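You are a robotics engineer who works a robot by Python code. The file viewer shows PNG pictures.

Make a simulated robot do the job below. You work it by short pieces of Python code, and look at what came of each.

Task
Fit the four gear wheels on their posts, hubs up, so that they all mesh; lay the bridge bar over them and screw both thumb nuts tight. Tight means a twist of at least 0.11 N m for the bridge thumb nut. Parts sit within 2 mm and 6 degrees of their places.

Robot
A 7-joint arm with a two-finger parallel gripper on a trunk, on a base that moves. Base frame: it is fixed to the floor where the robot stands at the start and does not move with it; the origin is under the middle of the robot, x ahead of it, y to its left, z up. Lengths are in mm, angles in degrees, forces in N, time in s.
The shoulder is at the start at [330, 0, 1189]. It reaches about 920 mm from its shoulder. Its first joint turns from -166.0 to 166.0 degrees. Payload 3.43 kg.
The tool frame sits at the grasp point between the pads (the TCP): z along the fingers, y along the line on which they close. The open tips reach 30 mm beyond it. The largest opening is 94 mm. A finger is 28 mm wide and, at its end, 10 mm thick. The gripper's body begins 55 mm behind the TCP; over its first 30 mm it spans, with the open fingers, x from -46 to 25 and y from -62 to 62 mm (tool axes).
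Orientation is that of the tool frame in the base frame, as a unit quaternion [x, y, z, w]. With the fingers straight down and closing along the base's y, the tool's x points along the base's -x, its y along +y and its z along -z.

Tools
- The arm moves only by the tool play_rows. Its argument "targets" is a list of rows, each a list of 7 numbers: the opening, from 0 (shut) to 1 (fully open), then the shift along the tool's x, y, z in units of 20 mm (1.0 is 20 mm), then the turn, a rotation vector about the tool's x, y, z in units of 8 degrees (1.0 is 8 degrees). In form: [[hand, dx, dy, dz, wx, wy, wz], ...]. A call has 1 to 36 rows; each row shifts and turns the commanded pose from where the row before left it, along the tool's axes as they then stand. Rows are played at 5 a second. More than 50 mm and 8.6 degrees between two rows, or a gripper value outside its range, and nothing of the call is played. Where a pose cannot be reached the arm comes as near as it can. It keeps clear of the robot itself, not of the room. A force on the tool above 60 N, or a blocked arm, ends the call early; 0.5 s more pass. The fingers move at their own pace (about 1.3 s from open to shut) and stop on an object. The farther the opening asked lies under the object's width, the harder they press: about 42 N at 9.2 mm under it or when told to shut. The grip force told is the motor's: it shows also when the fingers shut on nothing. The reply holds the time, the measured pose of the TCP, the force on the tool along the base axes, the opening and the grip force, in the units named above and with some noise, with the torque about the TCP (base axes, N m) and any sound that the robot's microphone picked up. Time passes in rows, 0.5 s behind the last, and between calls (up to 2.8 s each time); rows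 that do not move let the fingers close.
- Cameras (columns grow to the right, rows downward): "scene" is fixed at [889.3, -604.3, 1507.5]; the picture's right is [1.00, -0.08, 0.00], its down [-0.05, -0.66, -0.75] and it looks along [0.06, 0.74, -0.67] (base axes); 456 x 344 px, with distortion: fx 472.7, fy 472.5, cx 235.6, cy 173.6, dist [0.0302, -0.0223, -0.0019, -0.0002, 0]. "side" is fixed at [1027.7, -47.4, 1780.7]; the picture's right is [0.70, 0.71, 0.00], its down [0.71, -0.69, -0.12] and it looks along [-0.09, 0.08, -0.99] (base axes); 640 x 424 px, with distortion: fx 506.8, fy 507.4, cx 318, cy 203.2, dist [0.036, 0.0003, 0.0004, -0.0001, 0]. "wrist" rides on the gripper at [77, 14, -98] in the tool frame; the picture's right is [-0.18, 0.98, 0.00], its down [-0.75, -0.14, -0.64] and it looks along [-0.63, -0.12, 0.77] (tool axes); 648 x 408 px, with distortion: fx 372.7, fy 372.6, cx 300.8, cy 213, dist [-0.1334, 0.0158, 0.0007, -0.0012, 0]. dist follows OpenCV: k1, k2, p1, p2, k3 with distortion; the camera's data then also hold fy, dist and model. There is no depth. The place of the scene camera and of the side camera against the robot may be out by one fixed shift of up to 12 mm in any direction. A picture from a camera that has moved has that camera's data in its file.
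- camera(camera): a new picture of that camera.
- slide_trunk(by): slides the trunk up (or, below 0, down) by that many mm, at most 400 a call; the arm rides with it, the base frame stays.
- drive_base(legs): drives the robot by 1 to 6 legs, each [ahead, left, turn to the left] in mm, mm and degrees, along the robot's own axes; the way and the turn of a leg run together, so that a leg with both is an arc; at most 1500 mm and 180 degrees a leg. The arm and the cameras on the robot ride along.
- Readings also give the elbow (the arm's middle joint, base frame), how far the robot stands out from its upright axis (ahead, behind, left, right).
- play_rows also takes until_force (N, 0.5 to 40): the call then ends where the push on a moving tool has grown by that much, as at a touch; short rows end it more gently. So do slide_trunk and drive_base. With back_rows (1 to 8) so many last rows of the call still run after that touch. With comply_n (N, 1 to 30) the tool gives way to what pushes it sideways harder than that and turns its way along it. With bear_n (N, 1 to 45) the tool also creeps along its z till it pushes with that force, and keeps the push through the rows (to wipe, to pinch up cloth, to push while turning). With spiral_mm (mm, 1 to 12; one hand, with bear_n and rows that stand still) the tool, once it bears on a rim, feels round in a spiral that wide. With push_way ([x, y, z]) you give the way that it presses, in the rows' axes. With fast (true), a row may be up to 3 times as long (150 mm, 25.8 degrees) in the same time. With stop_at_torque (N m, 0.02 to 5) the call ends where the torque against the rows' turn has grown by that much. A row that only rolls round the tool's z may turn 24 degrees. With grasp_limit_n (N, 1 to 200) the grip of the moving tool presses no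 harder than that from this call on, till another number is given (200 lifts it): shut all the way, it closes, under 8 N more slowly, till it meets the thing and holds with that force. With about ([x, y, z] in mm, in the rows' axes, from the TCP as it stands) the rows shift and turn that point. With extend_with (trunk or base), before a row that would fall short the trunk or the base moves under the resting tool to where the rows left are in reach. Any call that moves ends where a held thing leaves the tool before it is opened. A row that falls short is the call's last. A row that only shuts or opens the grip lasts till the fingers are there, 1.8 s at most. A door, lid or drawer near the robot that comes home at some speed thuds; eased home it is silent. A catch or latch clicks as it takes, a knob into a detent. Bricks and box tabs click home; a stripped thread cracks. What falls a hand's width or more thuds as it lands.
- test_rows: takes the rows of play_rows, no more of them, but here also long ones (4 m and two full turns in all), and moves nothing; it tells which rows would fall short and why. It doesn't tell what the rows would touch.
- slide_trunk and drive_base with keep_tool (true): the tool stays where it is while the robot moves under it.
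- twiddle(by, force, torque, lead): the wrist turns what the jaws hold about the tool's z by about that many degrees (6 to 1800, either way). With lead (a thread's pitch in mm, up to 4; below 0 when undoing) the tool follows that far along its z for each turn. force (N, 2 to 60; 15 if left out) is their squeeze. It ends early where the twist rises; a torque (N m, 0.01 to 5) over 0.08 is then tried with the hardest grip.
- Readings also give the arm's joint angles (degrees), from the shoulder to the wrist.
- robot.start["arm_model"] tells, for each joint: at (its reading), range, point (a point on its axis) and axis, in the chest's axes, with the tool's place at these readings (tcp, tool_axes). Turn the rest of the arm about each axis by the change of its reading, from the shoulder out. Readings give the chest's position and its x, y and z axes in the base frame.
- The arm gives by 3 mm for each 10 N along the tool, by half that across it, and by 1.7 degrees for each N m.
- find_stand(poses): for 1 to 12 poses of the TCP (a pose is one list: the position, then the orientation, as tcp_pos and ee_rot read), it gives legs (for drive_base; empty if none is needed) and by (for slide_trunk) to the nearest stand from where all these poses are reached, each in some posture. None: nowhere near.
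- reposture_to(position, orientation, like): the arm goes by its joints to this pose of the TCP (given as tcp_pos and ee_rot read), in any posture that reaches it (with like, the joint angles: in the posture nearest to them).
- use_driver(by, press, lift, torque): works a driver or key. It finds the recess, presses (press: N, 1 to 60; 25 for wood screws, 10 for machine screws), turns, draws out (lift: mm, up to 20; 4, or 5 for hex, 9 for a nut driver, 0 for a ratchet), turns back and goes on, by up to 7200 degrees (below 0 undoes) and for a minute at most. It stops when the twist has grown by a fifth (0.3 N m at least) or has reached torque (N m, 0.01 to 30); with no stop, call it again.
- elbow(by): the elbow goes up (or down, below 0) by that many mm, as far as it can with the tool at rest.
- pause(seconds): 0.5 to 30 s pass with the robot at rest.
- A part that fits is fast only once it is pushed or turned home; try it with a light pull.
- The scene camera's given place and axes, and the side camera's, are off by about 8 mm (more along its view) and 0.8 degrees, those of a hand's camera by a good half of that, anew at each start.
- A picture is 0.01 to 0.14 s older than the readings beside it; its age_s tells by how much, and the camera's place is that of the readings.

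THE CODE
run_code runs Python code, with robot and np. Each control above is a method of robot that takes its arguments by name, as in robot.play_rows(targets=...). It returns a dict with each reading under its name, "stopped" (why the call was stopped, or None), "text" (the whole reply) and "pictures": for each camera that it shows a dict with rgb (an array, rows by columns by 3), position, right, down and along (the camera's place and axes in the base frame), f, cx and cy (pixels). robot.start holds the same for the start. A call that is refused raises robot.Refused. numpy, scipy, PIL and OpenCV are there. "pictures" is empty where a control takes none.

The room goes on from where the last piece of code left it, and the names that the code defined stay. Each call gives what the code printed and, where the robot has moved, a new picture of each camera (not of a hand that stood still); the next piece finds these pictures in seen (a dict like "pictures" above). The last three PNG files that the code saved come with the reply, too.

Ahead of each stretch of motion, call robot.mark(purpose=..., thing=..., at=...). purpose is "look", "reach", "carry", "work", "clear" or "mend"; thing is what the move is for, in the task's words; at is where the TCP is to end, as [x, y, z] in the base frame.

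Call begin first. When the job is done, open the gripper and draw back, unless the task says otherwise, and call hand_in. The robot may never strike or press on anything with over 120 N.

Request:
begin()

```text
The code runs in /workdir/runs/start0.
time_s: 0.0
tcp_pos: [654.1, 8.1, 1074.4]
ee_rot: [0.001, 1.0, -0.001, -0.001]
force: [-0.6, 0.3, 0.8]
wrist_torque: [0.01, 0.04, -0.01]
finger_gap: 94.2
gripper_force: 0.2
joint angles: [57.1, 86.6, -71.8, 124.2, -82.4, 106.9, -112.3]
elbow: [563.9, -290.1, 1177.7]
trunk travel left (down, up): [-384.0, 226.0]
robot x, y, heading: [0.8, -2.5, 0.2]
stands out: [764.0, 450.0, 290.0, 367.0]
chest position: [329.7, 0.2, 1188.1]
chest axes: [[1.0, 0.0, -0.0002], [0.0, 1.0, 0.0], [0.0002, 0.0, 1.0]]
at 0 s; pictures: scene, wrist, side
```

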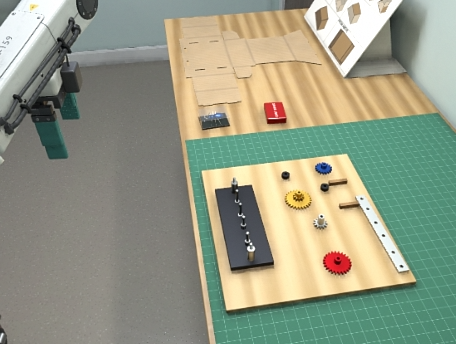

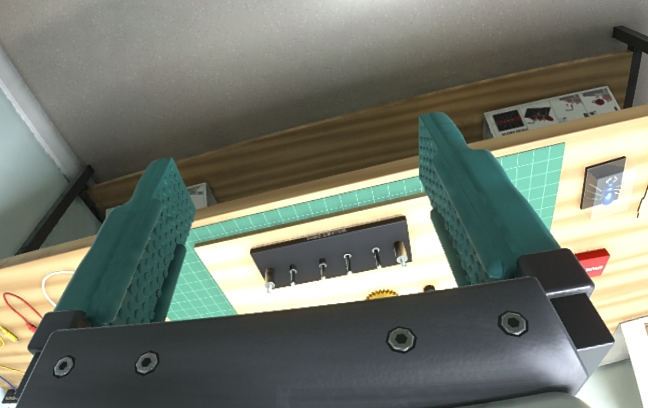

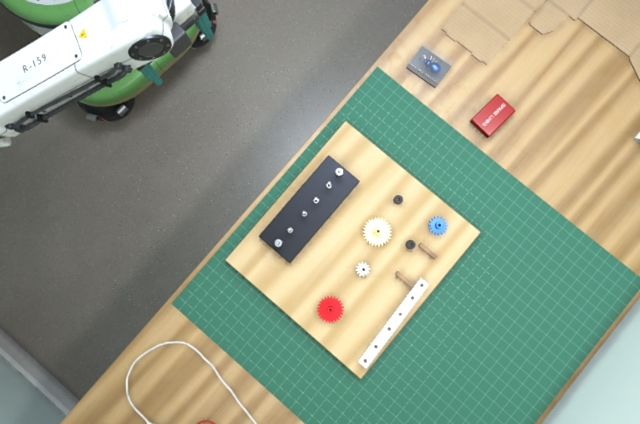

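```python
from PIL import Image
import cv2, json
S=robot.start
print(S.keys())
for k,p in S['pictures'].items():
    print(k,{a:(b if a!='rgb' else b.shape) for a,b in p.items()})
print(S['arm_model'])
def crop(p,box,s,name):
    im=Image.fromarray(p['rgb']).crop(box)
    im=im.resize((im.width*s,im.height*s),Image.BICUBIC); im.save(name)
crop(S['pictures']['side'],(220,110,490,390),4,'a.png')
crop(S['pictures']['scene'],(190,140,430,320),5,'b.png')
crop(S['pictures']['wrist'],(220,190,460,320),5,'c.png')
```

```text
dict_keys(['stopped', 'text', 'time_s', 'tcp_pos', 'ee_rot', 'force', 'wrist_torque', 'finger_gap', 'gripper_force', 'joint angles', 'elbow', 'trunk travel left (down, up)', 'robot x, y, heading', 'stands out', 'chest position', 'chest axes', 'pictures', 'arm_model'])
scene {'position': array([ 889.3, -604.3, 1507.5]), 'right': array([ 0.997 , -0.0779,  0.    ]), 'down': array([-0.0518, -0.6634, -0.7465]), 'along': array([ 0.0581,  0.7442, -0.6654]), 'f': 472.7, 'cx': 235.6, 'cy': 173.6, 'fy': 472.5, 'dist': array([ 0.0302, -0.0223, -0.0019, -0.0002,  0.    ]), 'model': 'radial', 'age_s': 0.064, 'rgb': (344, 456, 3)}
wrist {'position': array([ 577.1,   23.2, 1171.8]), 'right': array([0.1834, 0.983 , 0.0018]), 'down': array([ 0.753 , -0.1417,  0.6426]), 'along': array([ 0.632 , -0.1165, -0.7662]), 'f': 372.7, 'cx': 300.8, 'cy': 213.0, 'fy': 372.6, 'dist': array([-0.1334,  0.0158,  0.0007, -0.0012,  0.    ]), 'model': 'radial', 'age_s': 0.066, 'rgb': (408, 648, 3)}
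side {'position': array([1027.7,  -47.4, 1780.7]), 'right': array([0.6994, 0.7147, 0.    ]), 'down': array([ 0.7095, -0.6944, -0.1199]), 'along': array([-0.0857,  0.0839, -0.9928]), 'f': 506.8, 'cx': 318.0, 'cy': 203.2, 'fy': 507.4, 'dist': array([ 0.036 ,  0.0003,  0.0004, -0.0001,  0.    ]), 'model': 'radial', 'age_s': 0.085, 'rgb': (424, 640, 3)}
{'at': [57.11, 86.6, -71.75, 124.24, -82.38, 106.94, -112.33], 'range': [[-164.0, 164.0], [-66.0, 124.0], [-147.0, 147.0], [2.0, 147.0], [-164.0, 164.0], [-115.0, 115.0], [-172.0, 172.0]], 'point': [[-0.2, 0.0, 100.3], [-0.2, 0.0, 0.3], [60.1, -93.3, -6.3], [231.2, -292.2, -9.9], [303.2, -214.5, 25.5], [324.5, 8.0, 90.8], [324.6, 8.1, 20.8]], 'axis': [[0.0002, 0.0, -1.0], [-0.8397, -0.543, -0.0001], [0.542, -0.8383, -0.0592], [-0.2325, -0.2173, 0.948], [0.3626, 0.8851, 0.2918], [-0.9253, 0.3792, -0.0001], [0.0003, 0.0004, -1.0]], 'slides': [False, False, False, False, False, False, False], 'tcp': [324.6, 8.1, -114.2], 'tool_axes': [[-1.0, -0.0007, -0.0003], [-0.0007, 1.0, 0.0004], [0.0003, 0.0004, -1.0]]}
at 0 s; pictures: a.png, b.png, c.png
```

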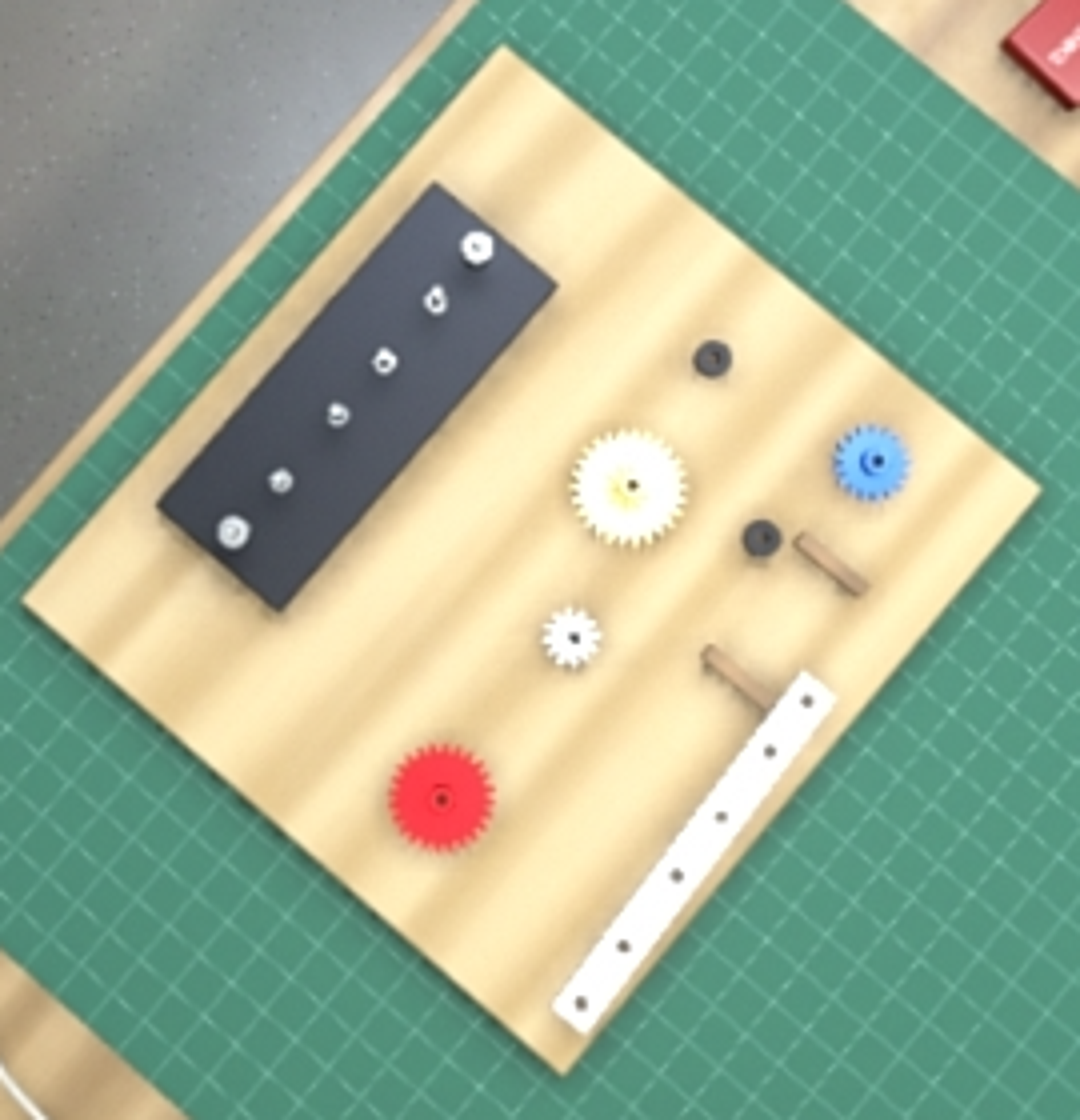

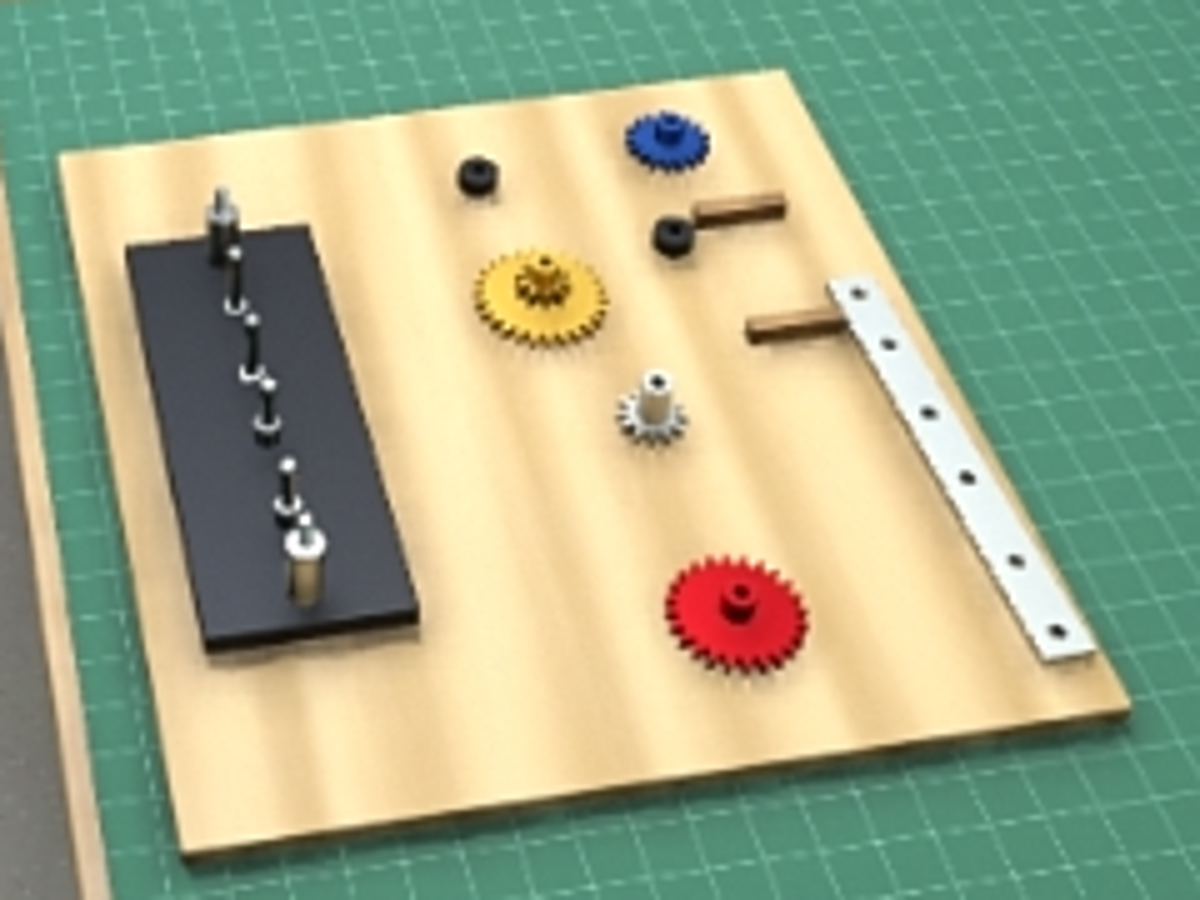

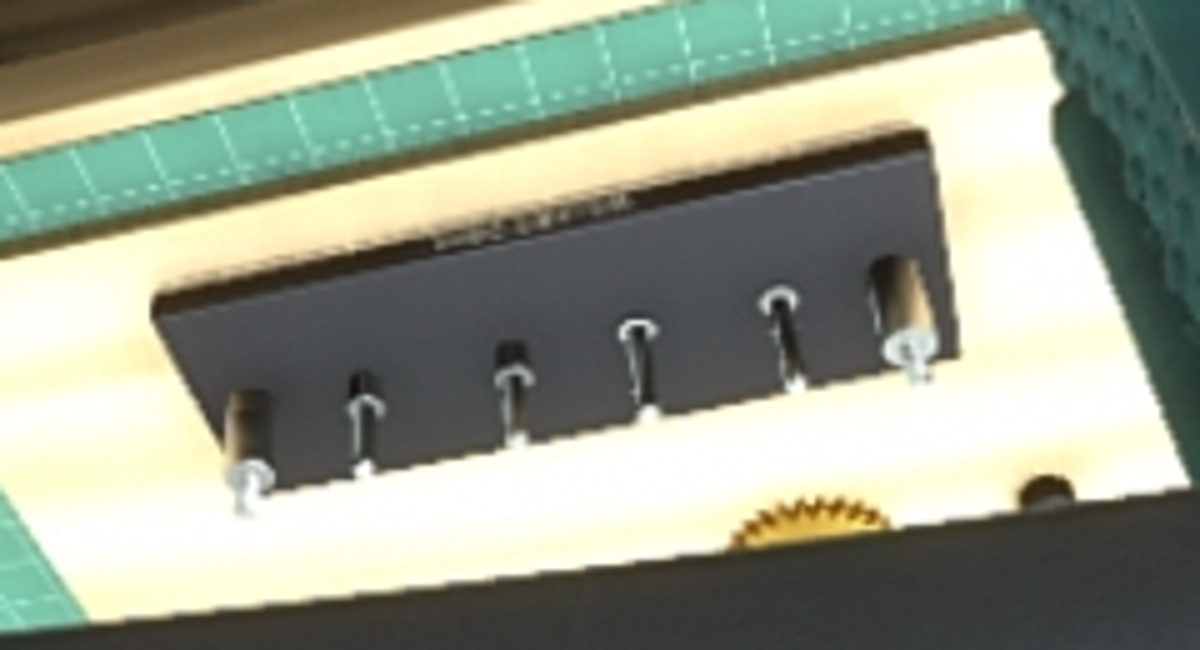

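```python
from scipy.spatial.transform import Rotation as R
from scipy.optimize import least_squares
def avgpic(cam,n=6):
    ps=[robot.camera(camera=cam)['pictures'][cam] for i in range(n)]
    p=dict(ps[-1]); p['rgb']=np.clip(np.mean([q['rgb'].astype(float) for q in ps],0)+.5,0,255).astype(np.uint8)
    for k in ['position','right','down','along']: p[k]=np.mean([q[k] for q in ps],0)
    return p
def Kof(p): return np.array([[p['f'],0,p['cx']],[0,p['fy'],p['cy']],[0,0,1.]])
def Rof(p):
    M=np.array([p['right'],p['down'],p['along']]).T
    u,s,v=np.linalg.svd(M); return u@v
def ray(p,uv):
    x=cv2.undistortPointsIter(np.array([[uv]],float),Kof(p),np.array(p['dist']),None,None,(3,100,1e-9))[0,0]
    d=Rof(p)@np.array([x[0],x[1],1]); return np.array(p['position'],float),d/np.linalg.norm(d)
def proj(p,X):
    X=np.atleast_2d(np.array(X,float)); Xc=(X-p['position'])@Rof(p)
    return cv2.projectPoints(Xc,np.zeros(3),np.zeros(3),Kof(p),np.array(p['dist']))[0][:,0]
def onz(p,uv,z):
    o,d=ray(p,uv); return o+d*(z-o[2])/d[2]
def tri(obs):
    A=np.zeros((3,3));b=np.zeros(3);rs=[ray(p,uv) for p,uv in obs]
    for o,d in rs:
        M=np.eye(3)-np.outer(d,d);A+=M;b+=M@o
    X=np.linalg.solve(A,b)
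    return X,[round(np.linalg.norm(np.cross(X-o,d)),1) for o,d in rs]
np.set_printoptions(precision=2,suppress=True,linewidth=150)
P0={c:avgpic(c) for c in ['side','scene','wrist']}
def un(box,s,xy): return (box[0]+(xy[0]+.5)/s-.5, box[1]+(xy[1]+.5)/s-.5)
sd=lambda xy:un((220,110),4,xy); sc=lambda xy:un((190,140),5,xy); wr=lambda xy:un((220,190),5,xy)
pts0={'b1':((503,45),(60,155)),'b2':((1041,489),(785,69)),'b3':((563,1075),(1130,705)),'b4':((23,599),(182,853)),
'p1':((435,182),(126,247)),'p2':((558,285),(309,225)),'p3':((280,610),(419,606)),'p4':((157,505),(205,640)),
'sA':((477,247),(222,190)),'sB':((232,533),(305,520)),
'yel':((632,485),(545,262)),'blue':((877,461),(671,118)),'white':((574,638),(657,381)),'red':((441,799),(741,592)),
'n1':((713,358),(479,167)),'n2':((763,538),(675,229)),
'h1':((807,701),(858,293)),'h2':((770,751),(889,344)),'h3':((721,817),(929,412)),'h4':((677,875),(967,478)),'h5':((623,946),(1016,560)),'h6':((581,1003),(1057,631))}
for k,(a,b) in pts0.items():
    print(k,*tri([(P0['side'],sd(a)),(P0['scene'],sc(b))]))
crop(P0['side'],(300,180,460,380),6,'a.png')
crop(P0['scene'],(270,150,420,290),8,'b.png')
crop(P0['scene'],(205,170,285,280),10,'c.png')
```

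```text
b1 [871.09 184.05 818.28] [np.float64(4.5), np.float64(4.5)]
b2 [1202.18  212.23  822.34] [np.float64(5.1), np.float64(5.1)]
b3 [1233.69 -137.82  820.26] [np.float64(5.3), np.float64(5.3)]
b4 [ 902.76 -166.75  813.9 ] [np.float64(4.8), np.float64(4.8)]
p1 [897.56 110.99 829.35] [np.float64(4.2), np.float64(4.2)]
p2 [974.35 117.48 830.2 ] [np.float64(4.7), np.float64(4.7)]
p3 [992.57 -83.32 829.55] [np.float64(5.2), np.float64(5.2)]
p4 [916.17 -90.35 826.86] [np.float64(4.4), np.float64(4.4)]
sA [937.47  96.68 871.25] [np.float64(3.4), np.float64(3.4)]
sB [953.21 -73.08 868.14] [np.float64(3.9), np.float64(3.9)]
yel [1065.25   73.31  844.  ] [np.float64(4.7), np.float64(4.7)]
blue [1137.01  163.04  839.25] [np.float64(4.7), np.float64(4.7)]
white [1096.06    4.49  844.43] [np.float64(4.8), np.float64(4.8)]
red [1106.25  -90.35  835.15] [np.float64(5.5), np.float64(5.5)]
n1 [1050.22  144.31  833.6 ] [np.float64(4.8), np.float64(4.8)]
n2 [1125.85  100.85  831.99] [np.float64(4.9), np.float64(4.9)]
h1 [1193.2    62.1   827.28] [np.float64(5.0), np.float64(5.0)]
h2 [1197.52   33.45  826.62] [np.float64(5.3), np.float64(5.3)]
h3 [1202.37   -4.12  827.12] [np.float64(5.2), np.float64(5.2)]
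h4 [1206.82  -37.25  826.2 ] [np.float64(5.4), np.float64(5.4)]
h5 [1211.78  -77.55  826.99] [np.float64(5.6), np.float64(5.6)]
h6 [1216.22 -109.17  826.12] [np.float64(5.6), np.float64(5.6)]
at 0 s; pictures: a.png, b.png, c.png
```

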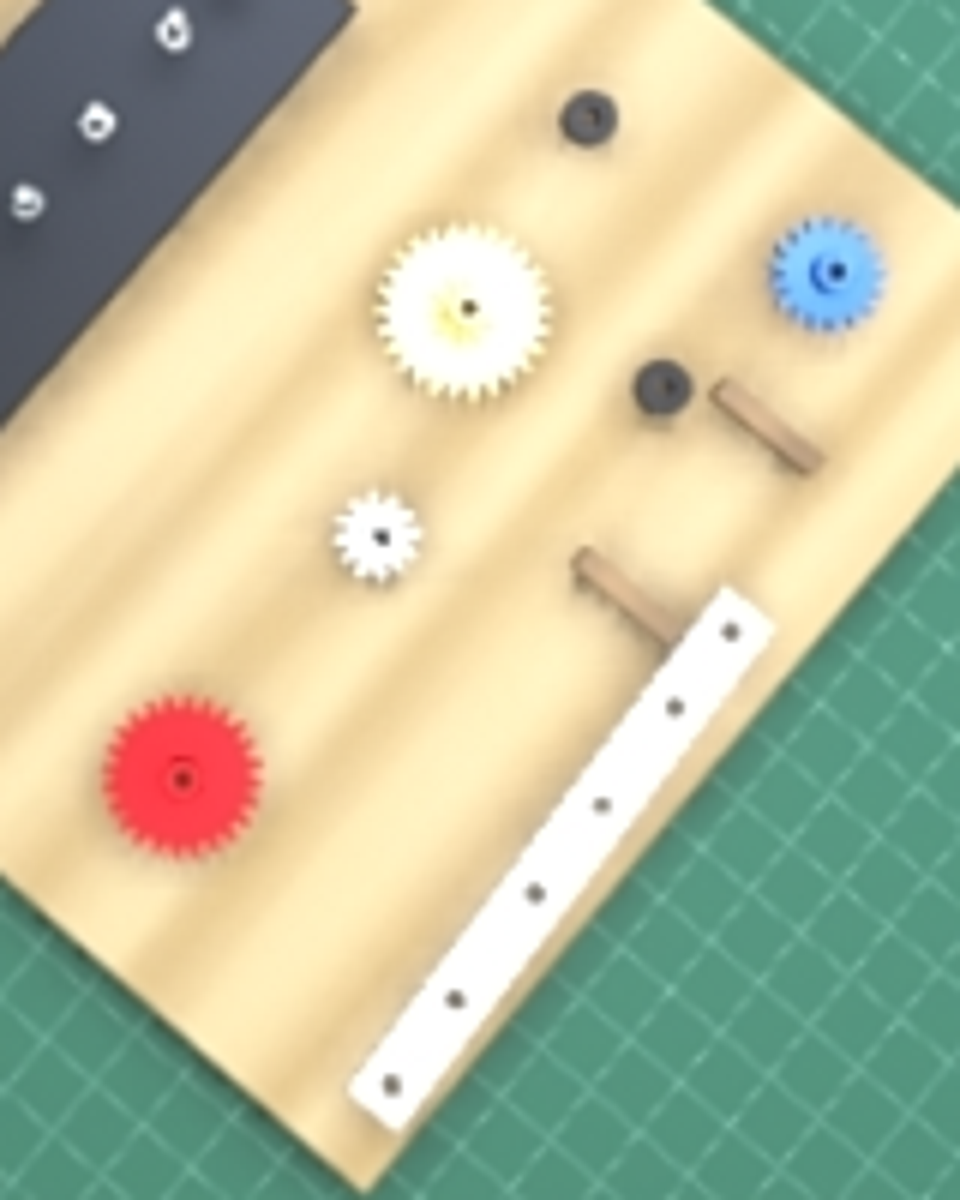

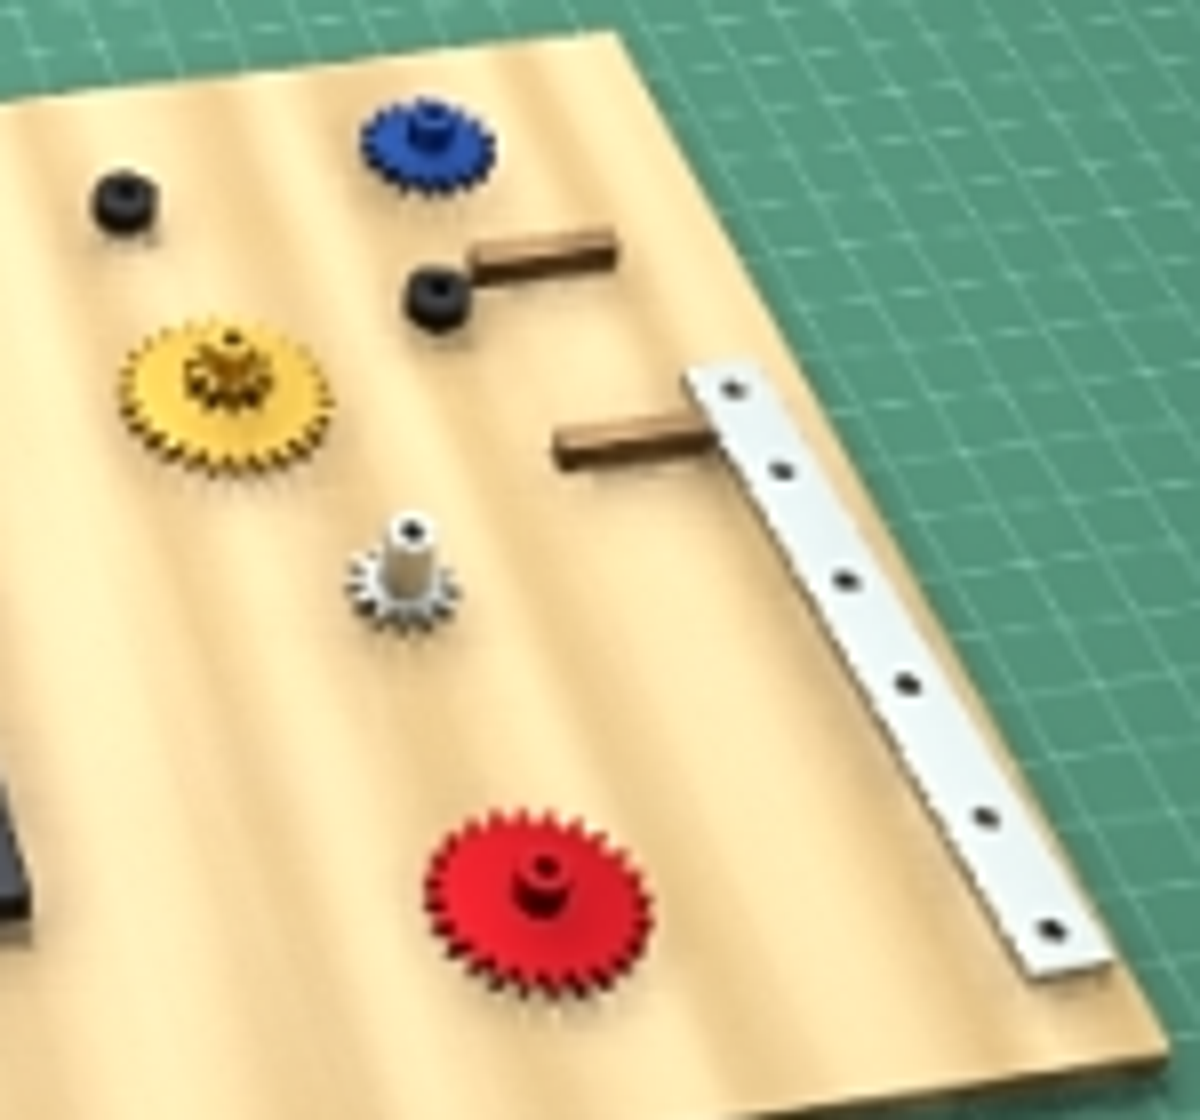

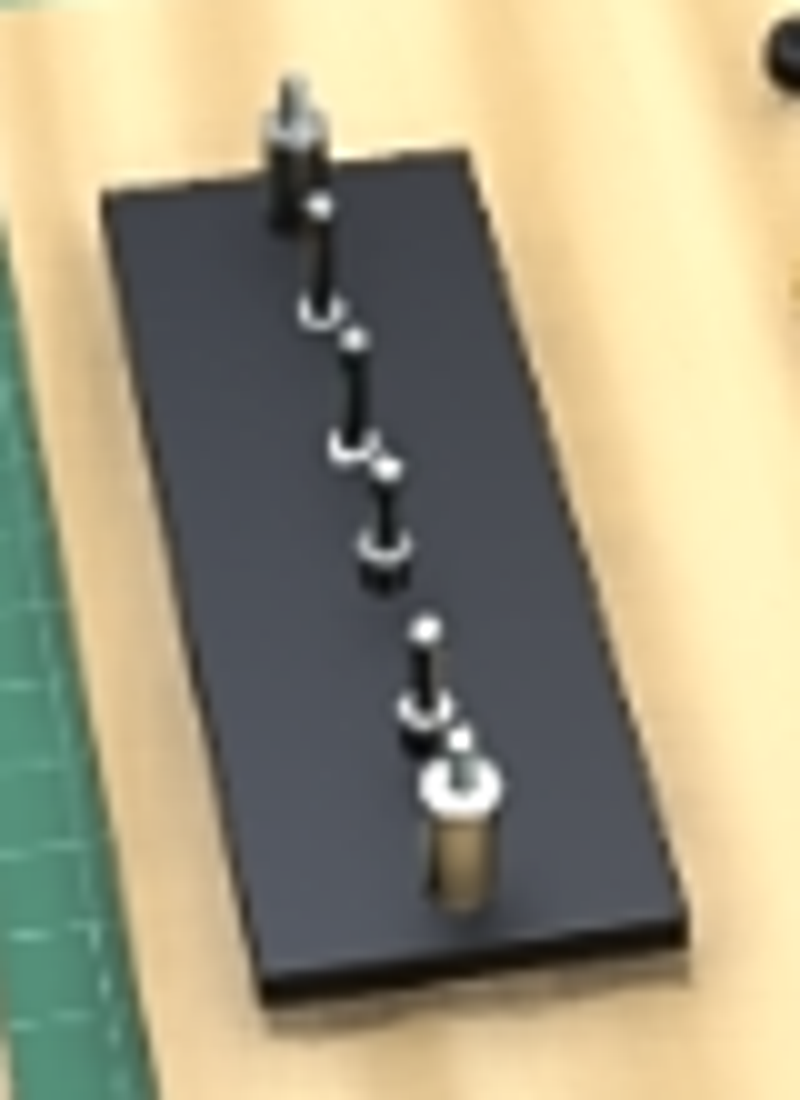

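```python
for uv in [(115,118),(135,100),(213,30),(170,75)]: print(uv,onz(P0['side'],uv,0),onz(P0['side'],uv,100),onz(P0['side'],uv,250))
for uv in [(427,0),(65,420),(250,205)]: print('edge',onz(P0['side'],uv,808))
q=[0,1,0,0]; q2=list((R.from_euler('z',95,degrees=True)*R.from_quat(q)).as_quat()); q3=list((R.from_euler('z',-83,degrees=True)*R.from_quat(q)).as_quat())
poses=[[1137,163,858]+q,[1106,-90,858]+q,[940,90,900]+q,[950,-70,960]+q,[1205,-22,850]+q2,[1205,-22,850]+q3,[1205,-22,950]+q3]
print(robot.find_stand(poses=poses)['text'])
crop(P0['side'],(0,0,260,170),4,'a.png')
crop(P0['wrist'],(0,0,648,408),2,'b.png')
crop(P0['scene'],(0,0,140,200),5,'c.png')
```

```text
(115, 118) [ 144.65 -202.27    0.  ] [ 194.24 -193.58  100.  ] [ 268.63 -180.53  250.  ]
(135, 100) [ 144.78 -106.59    0.  ] [ 194.36 -103.27  100.  ] [268.74 -98.28 250.  ]
(213, 30) [147.25 275.07   0.  ] [196.69 256.96 100.  ] [270.86 229.79 250.  ]
(170, 75) [163.32  46.64   0.  ] [211.86  41.36 100.  ] [284.67  33.44 250.  ]
edge [802.78 480.33 808.  ]
edge [ 905.48 -569.03  808.  ]
edge [854.38 -61.51 808.  ]
legs: [[375.0, 0.0, 0.0]]
by: 0.0
at 0 s; pictures: scene, wrist, side, a.png, b.png, c.png
```

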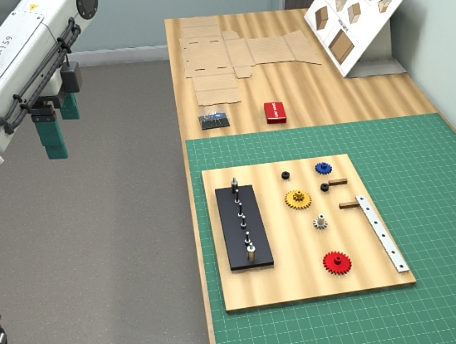

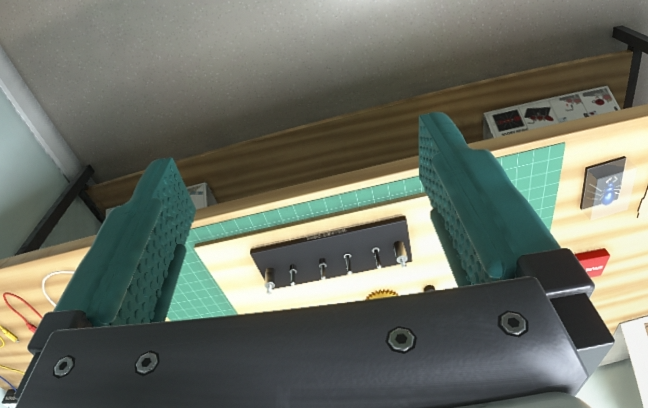

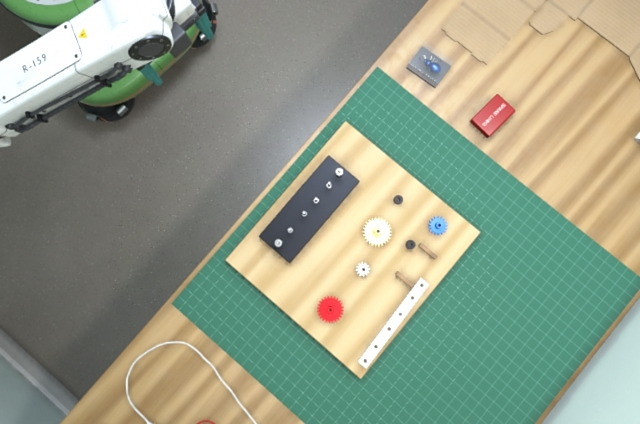

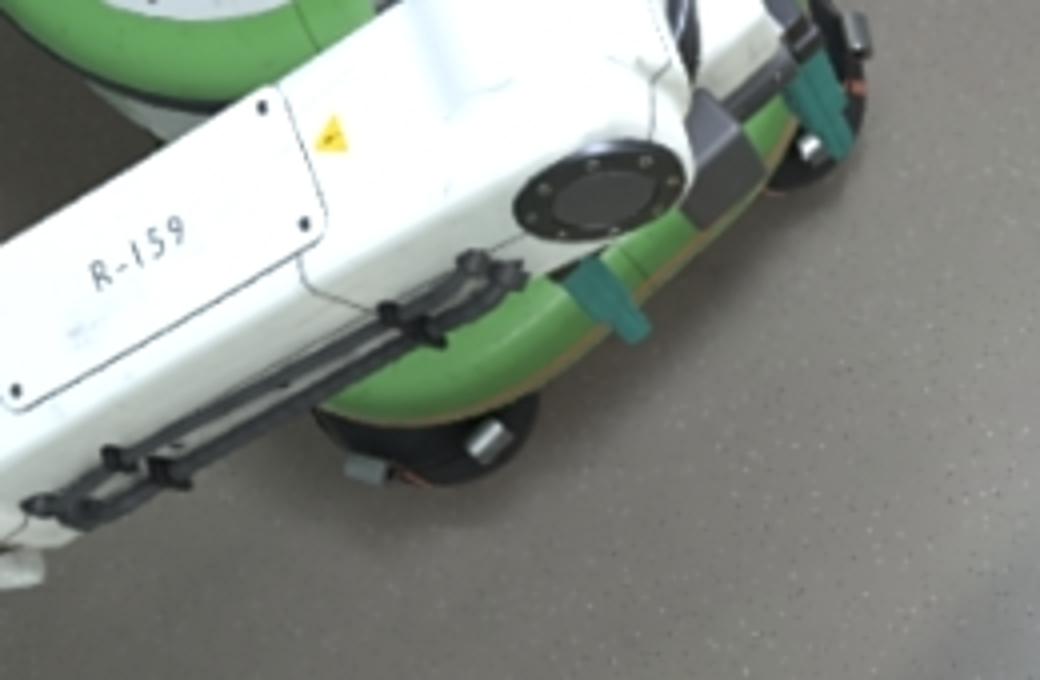

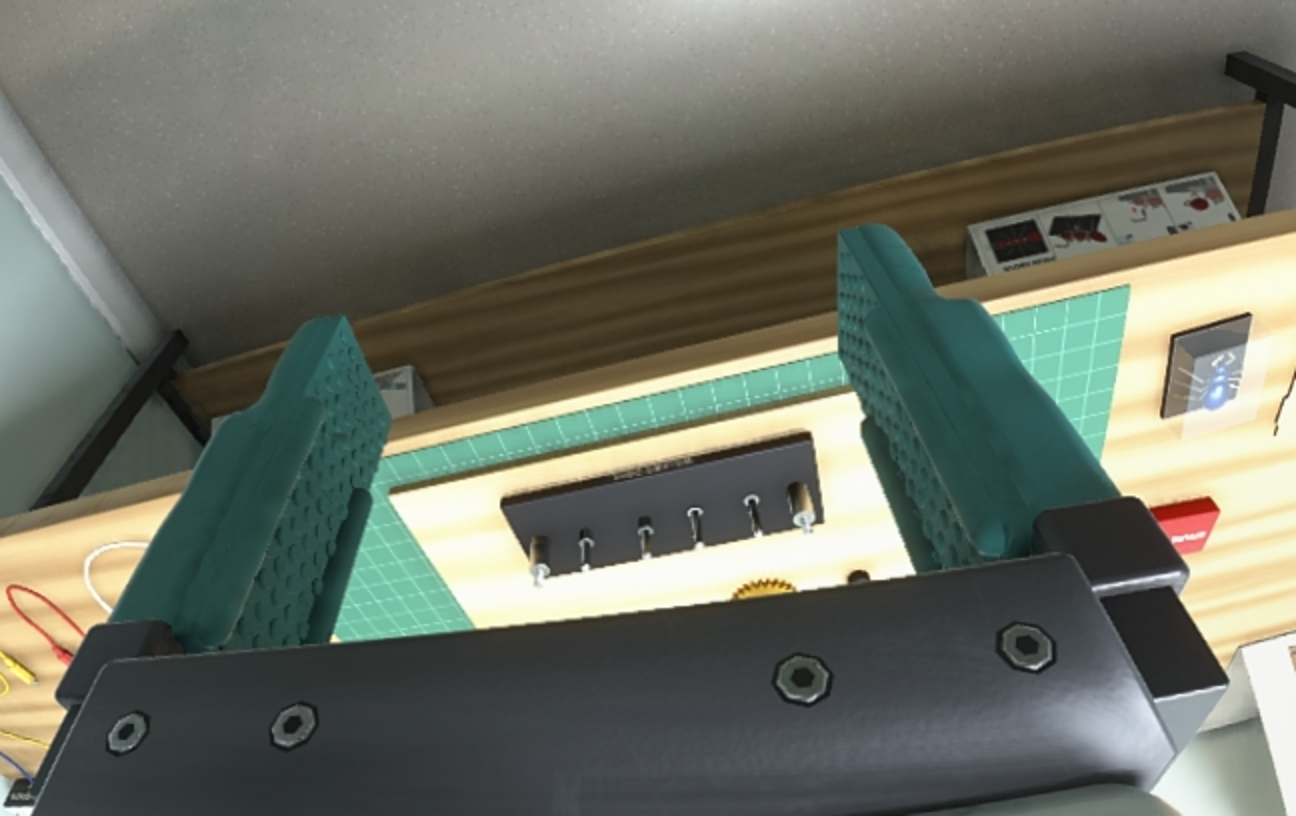

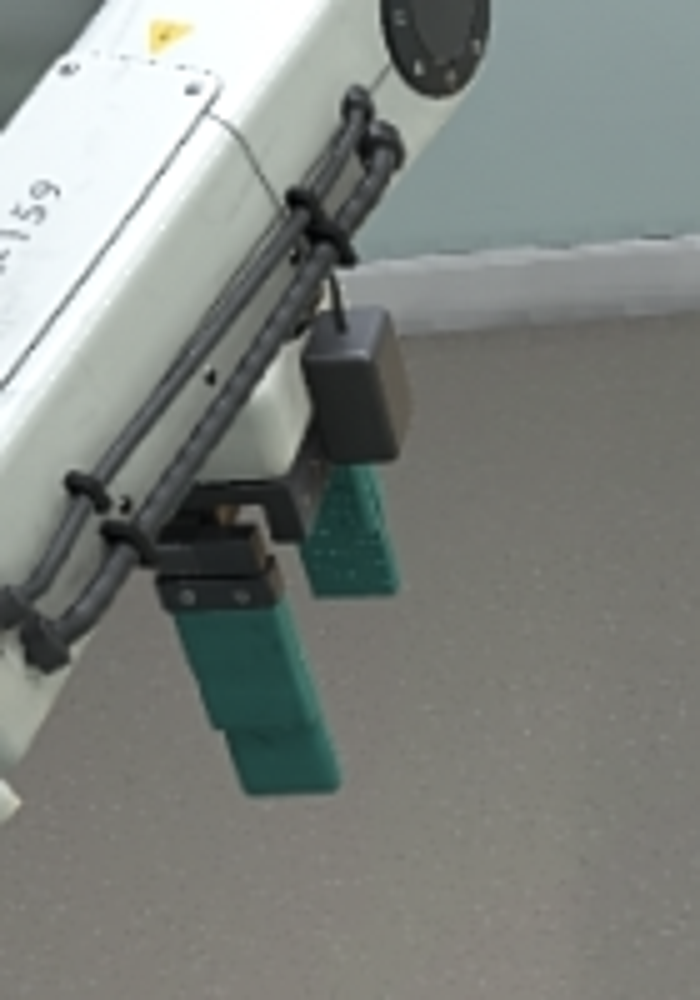

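```python
for p in poses:
    r=robot.find_stand(poses=[p]); print(np.round(p,2),r.get('legs'),r.get('by'))
AM=S['arm_model']
def fk(qd):
    Rm=np.eye(3);t=np.zeros(3)
    for a,a0,pt,ax in zip(qd,AM['at'],AM['point'],AM['axis']):
        Rj=R.from_rotvec(np.radians(a-a0)*np.array(ax)/np.linalg.norm(ax)).as_matrix()
        tj=np.array(pt)-Rj@np.array(pt)
        t=t+Rm@tj;Rm=Rm@Rj
    return t+Rm@np.array(AM['tcp']),Rm@np.array(AM['tool_axes']).T
rs=[robot.camera(camera='wrist') for i in range(4)]
print(rs[0]['text']); print(rs[0].keys())
for r in rs: print(r['pictures']['wrist']['position'],r['pictures']['wrist']['along']*100)
```

```text
[1137  163  858    0    1    0    0] [[300.0, 0.0, 0.0]] 0.0
[1106  -90  858    0    1    0    0] [[225.0, 0.0, 0.0]] 0.0
[940  90 900   0   1   0   0] [[75.0, 0.0, 0.0]] 0.0
[950 -70 960   0   1   0   0] [[75.0, 0.0, 0.0]] 0.0
[1205.    -22.    850.     -0.74    0.68    0.      0.  ] [[300.0, 0.0, 0.0]] -100.0
[1205.    -22.    850.      0.66    0.75    0.      0.  ] [[300.0, 0.0, 0.0]] -100.0
[1205.    -22.    950.      0.66    0.75    0.      0.  ] [[300.0, 0.0, 0.0]] 0.0
taken
dict_keys(['stopped', 'text', 'taken', 'pictures'])
[ 577.1   23.2 1171.8] [ 63.2  -11.65 -76.62]
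[ 577.1   23.2 1171.8] [ 63.2  -11.65 -76.62]
[ 577.1   23.2 1171.8] [ 63.2  -11.65 -76.62]
[ 577.1   23.2 1171.8] [ 63.2  -11.65 -76.62]
at 0 s; pictures: scene, wrist, side
```

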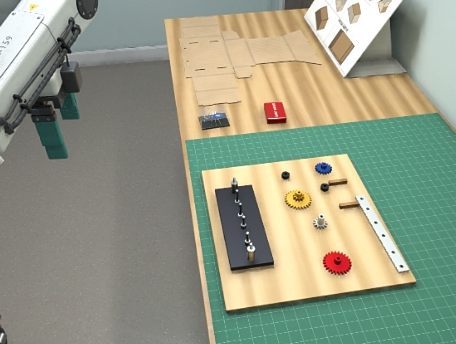

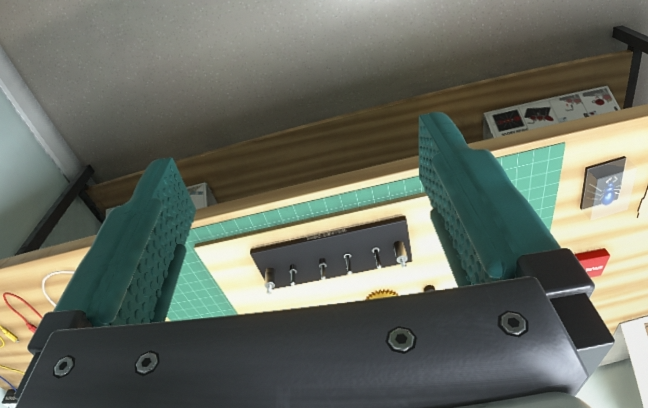

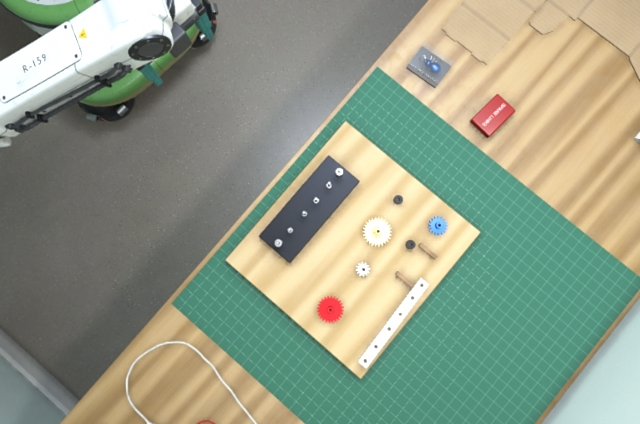

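```python
VIEWS={}
VIEWS['v0']=dict(p=P0['wrist'],r=S)
def brief(r):
    print({k:r.get(k) for k in ['stopped','time_s','tcp_pos','ee_rot','force','wrist_torque','finger_gap','gripper_force','joint angles']})
def snap(name,r,n=5):
    VIEWS[name]=dict(p=avgpic('wrist',n),r=r); return VIEWS[name]['p']
robot.mark(purpose='reach',thing='white gear wheel',at=[1014,8,1074])
r=robot.drive_base(legs=[[230,0,0]]); print(r['text'])
snap('v1',r)
r=robot.drive_base(legs=[[130,0,0]]); print(r['text'])
snap('v2',r)
crop(VIEWS['v1']['p'],(100,20,500,300),3,'a.png')
crop(VIEWS['v2']['p'],(100,0,500,280),3,'b.png')
```

```text
time_s: 2.4
tcp_pos: [887.8, 8.0, 1074.5]
ee_rot: [0.001, 1.0, -0.001, -0.001]
force: [0.4, -0.3, -0.9]
wrist_torque: [0.02, -0.03, 0.0]
finger_gap: 94.2
gripper_force: 0.0
joint angles: [57.1, 86.6, -71.8, 124.2, -82.4, 106.9, -112.3]
elbow: [792.9, -291.4, 1176.7]
trunk travel left (down, up): [-384.0, 226.0]
robot x, y, heading: [236.1, -2.3, -0.1]
stands out: [764.0, 450.0, 290.0, 367.0]
chest position: [563.2, 0.9, 1188.1]
chest axes: [[1.0, 0.0, -0.0003], [0.0, 1.0, 0.0], [0.0003, 0.0, 1.0]]
time_s: 4.3
tcp_pos: [1020.9, 6.5, 1074.1]
ee_rot: [0.001, 1.0, -0.001, -0.001]
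force: [-0.2, 0.3, 0.0]
wrist_torque: [-0.03, 0.0, 0.0]
finger_gap: 94.2
gripper_force: 0.1
joint angles: [57.1, 86.6, -71.8, 124.2, -82.4, 106.9, -112.3]
elbow: [927.6, -293.5, 1179.7]
trunk travel left (down, up): [-384.0, 226.0]
robot x, y, heading: [367.1, 1.0, -0.3]
stands out: [764.0, 450.0, 290.0, 367.0]
chest position: [696.6, -0.1, 1188.1]
chest axes: [[1.0, -0.0015, -0.0003], [0.0015, 1.0, 0.0], [0.0003, 0.0, 1.0]]
at 4 s; pictures: scene, wrist, side, a.png, b.png
```

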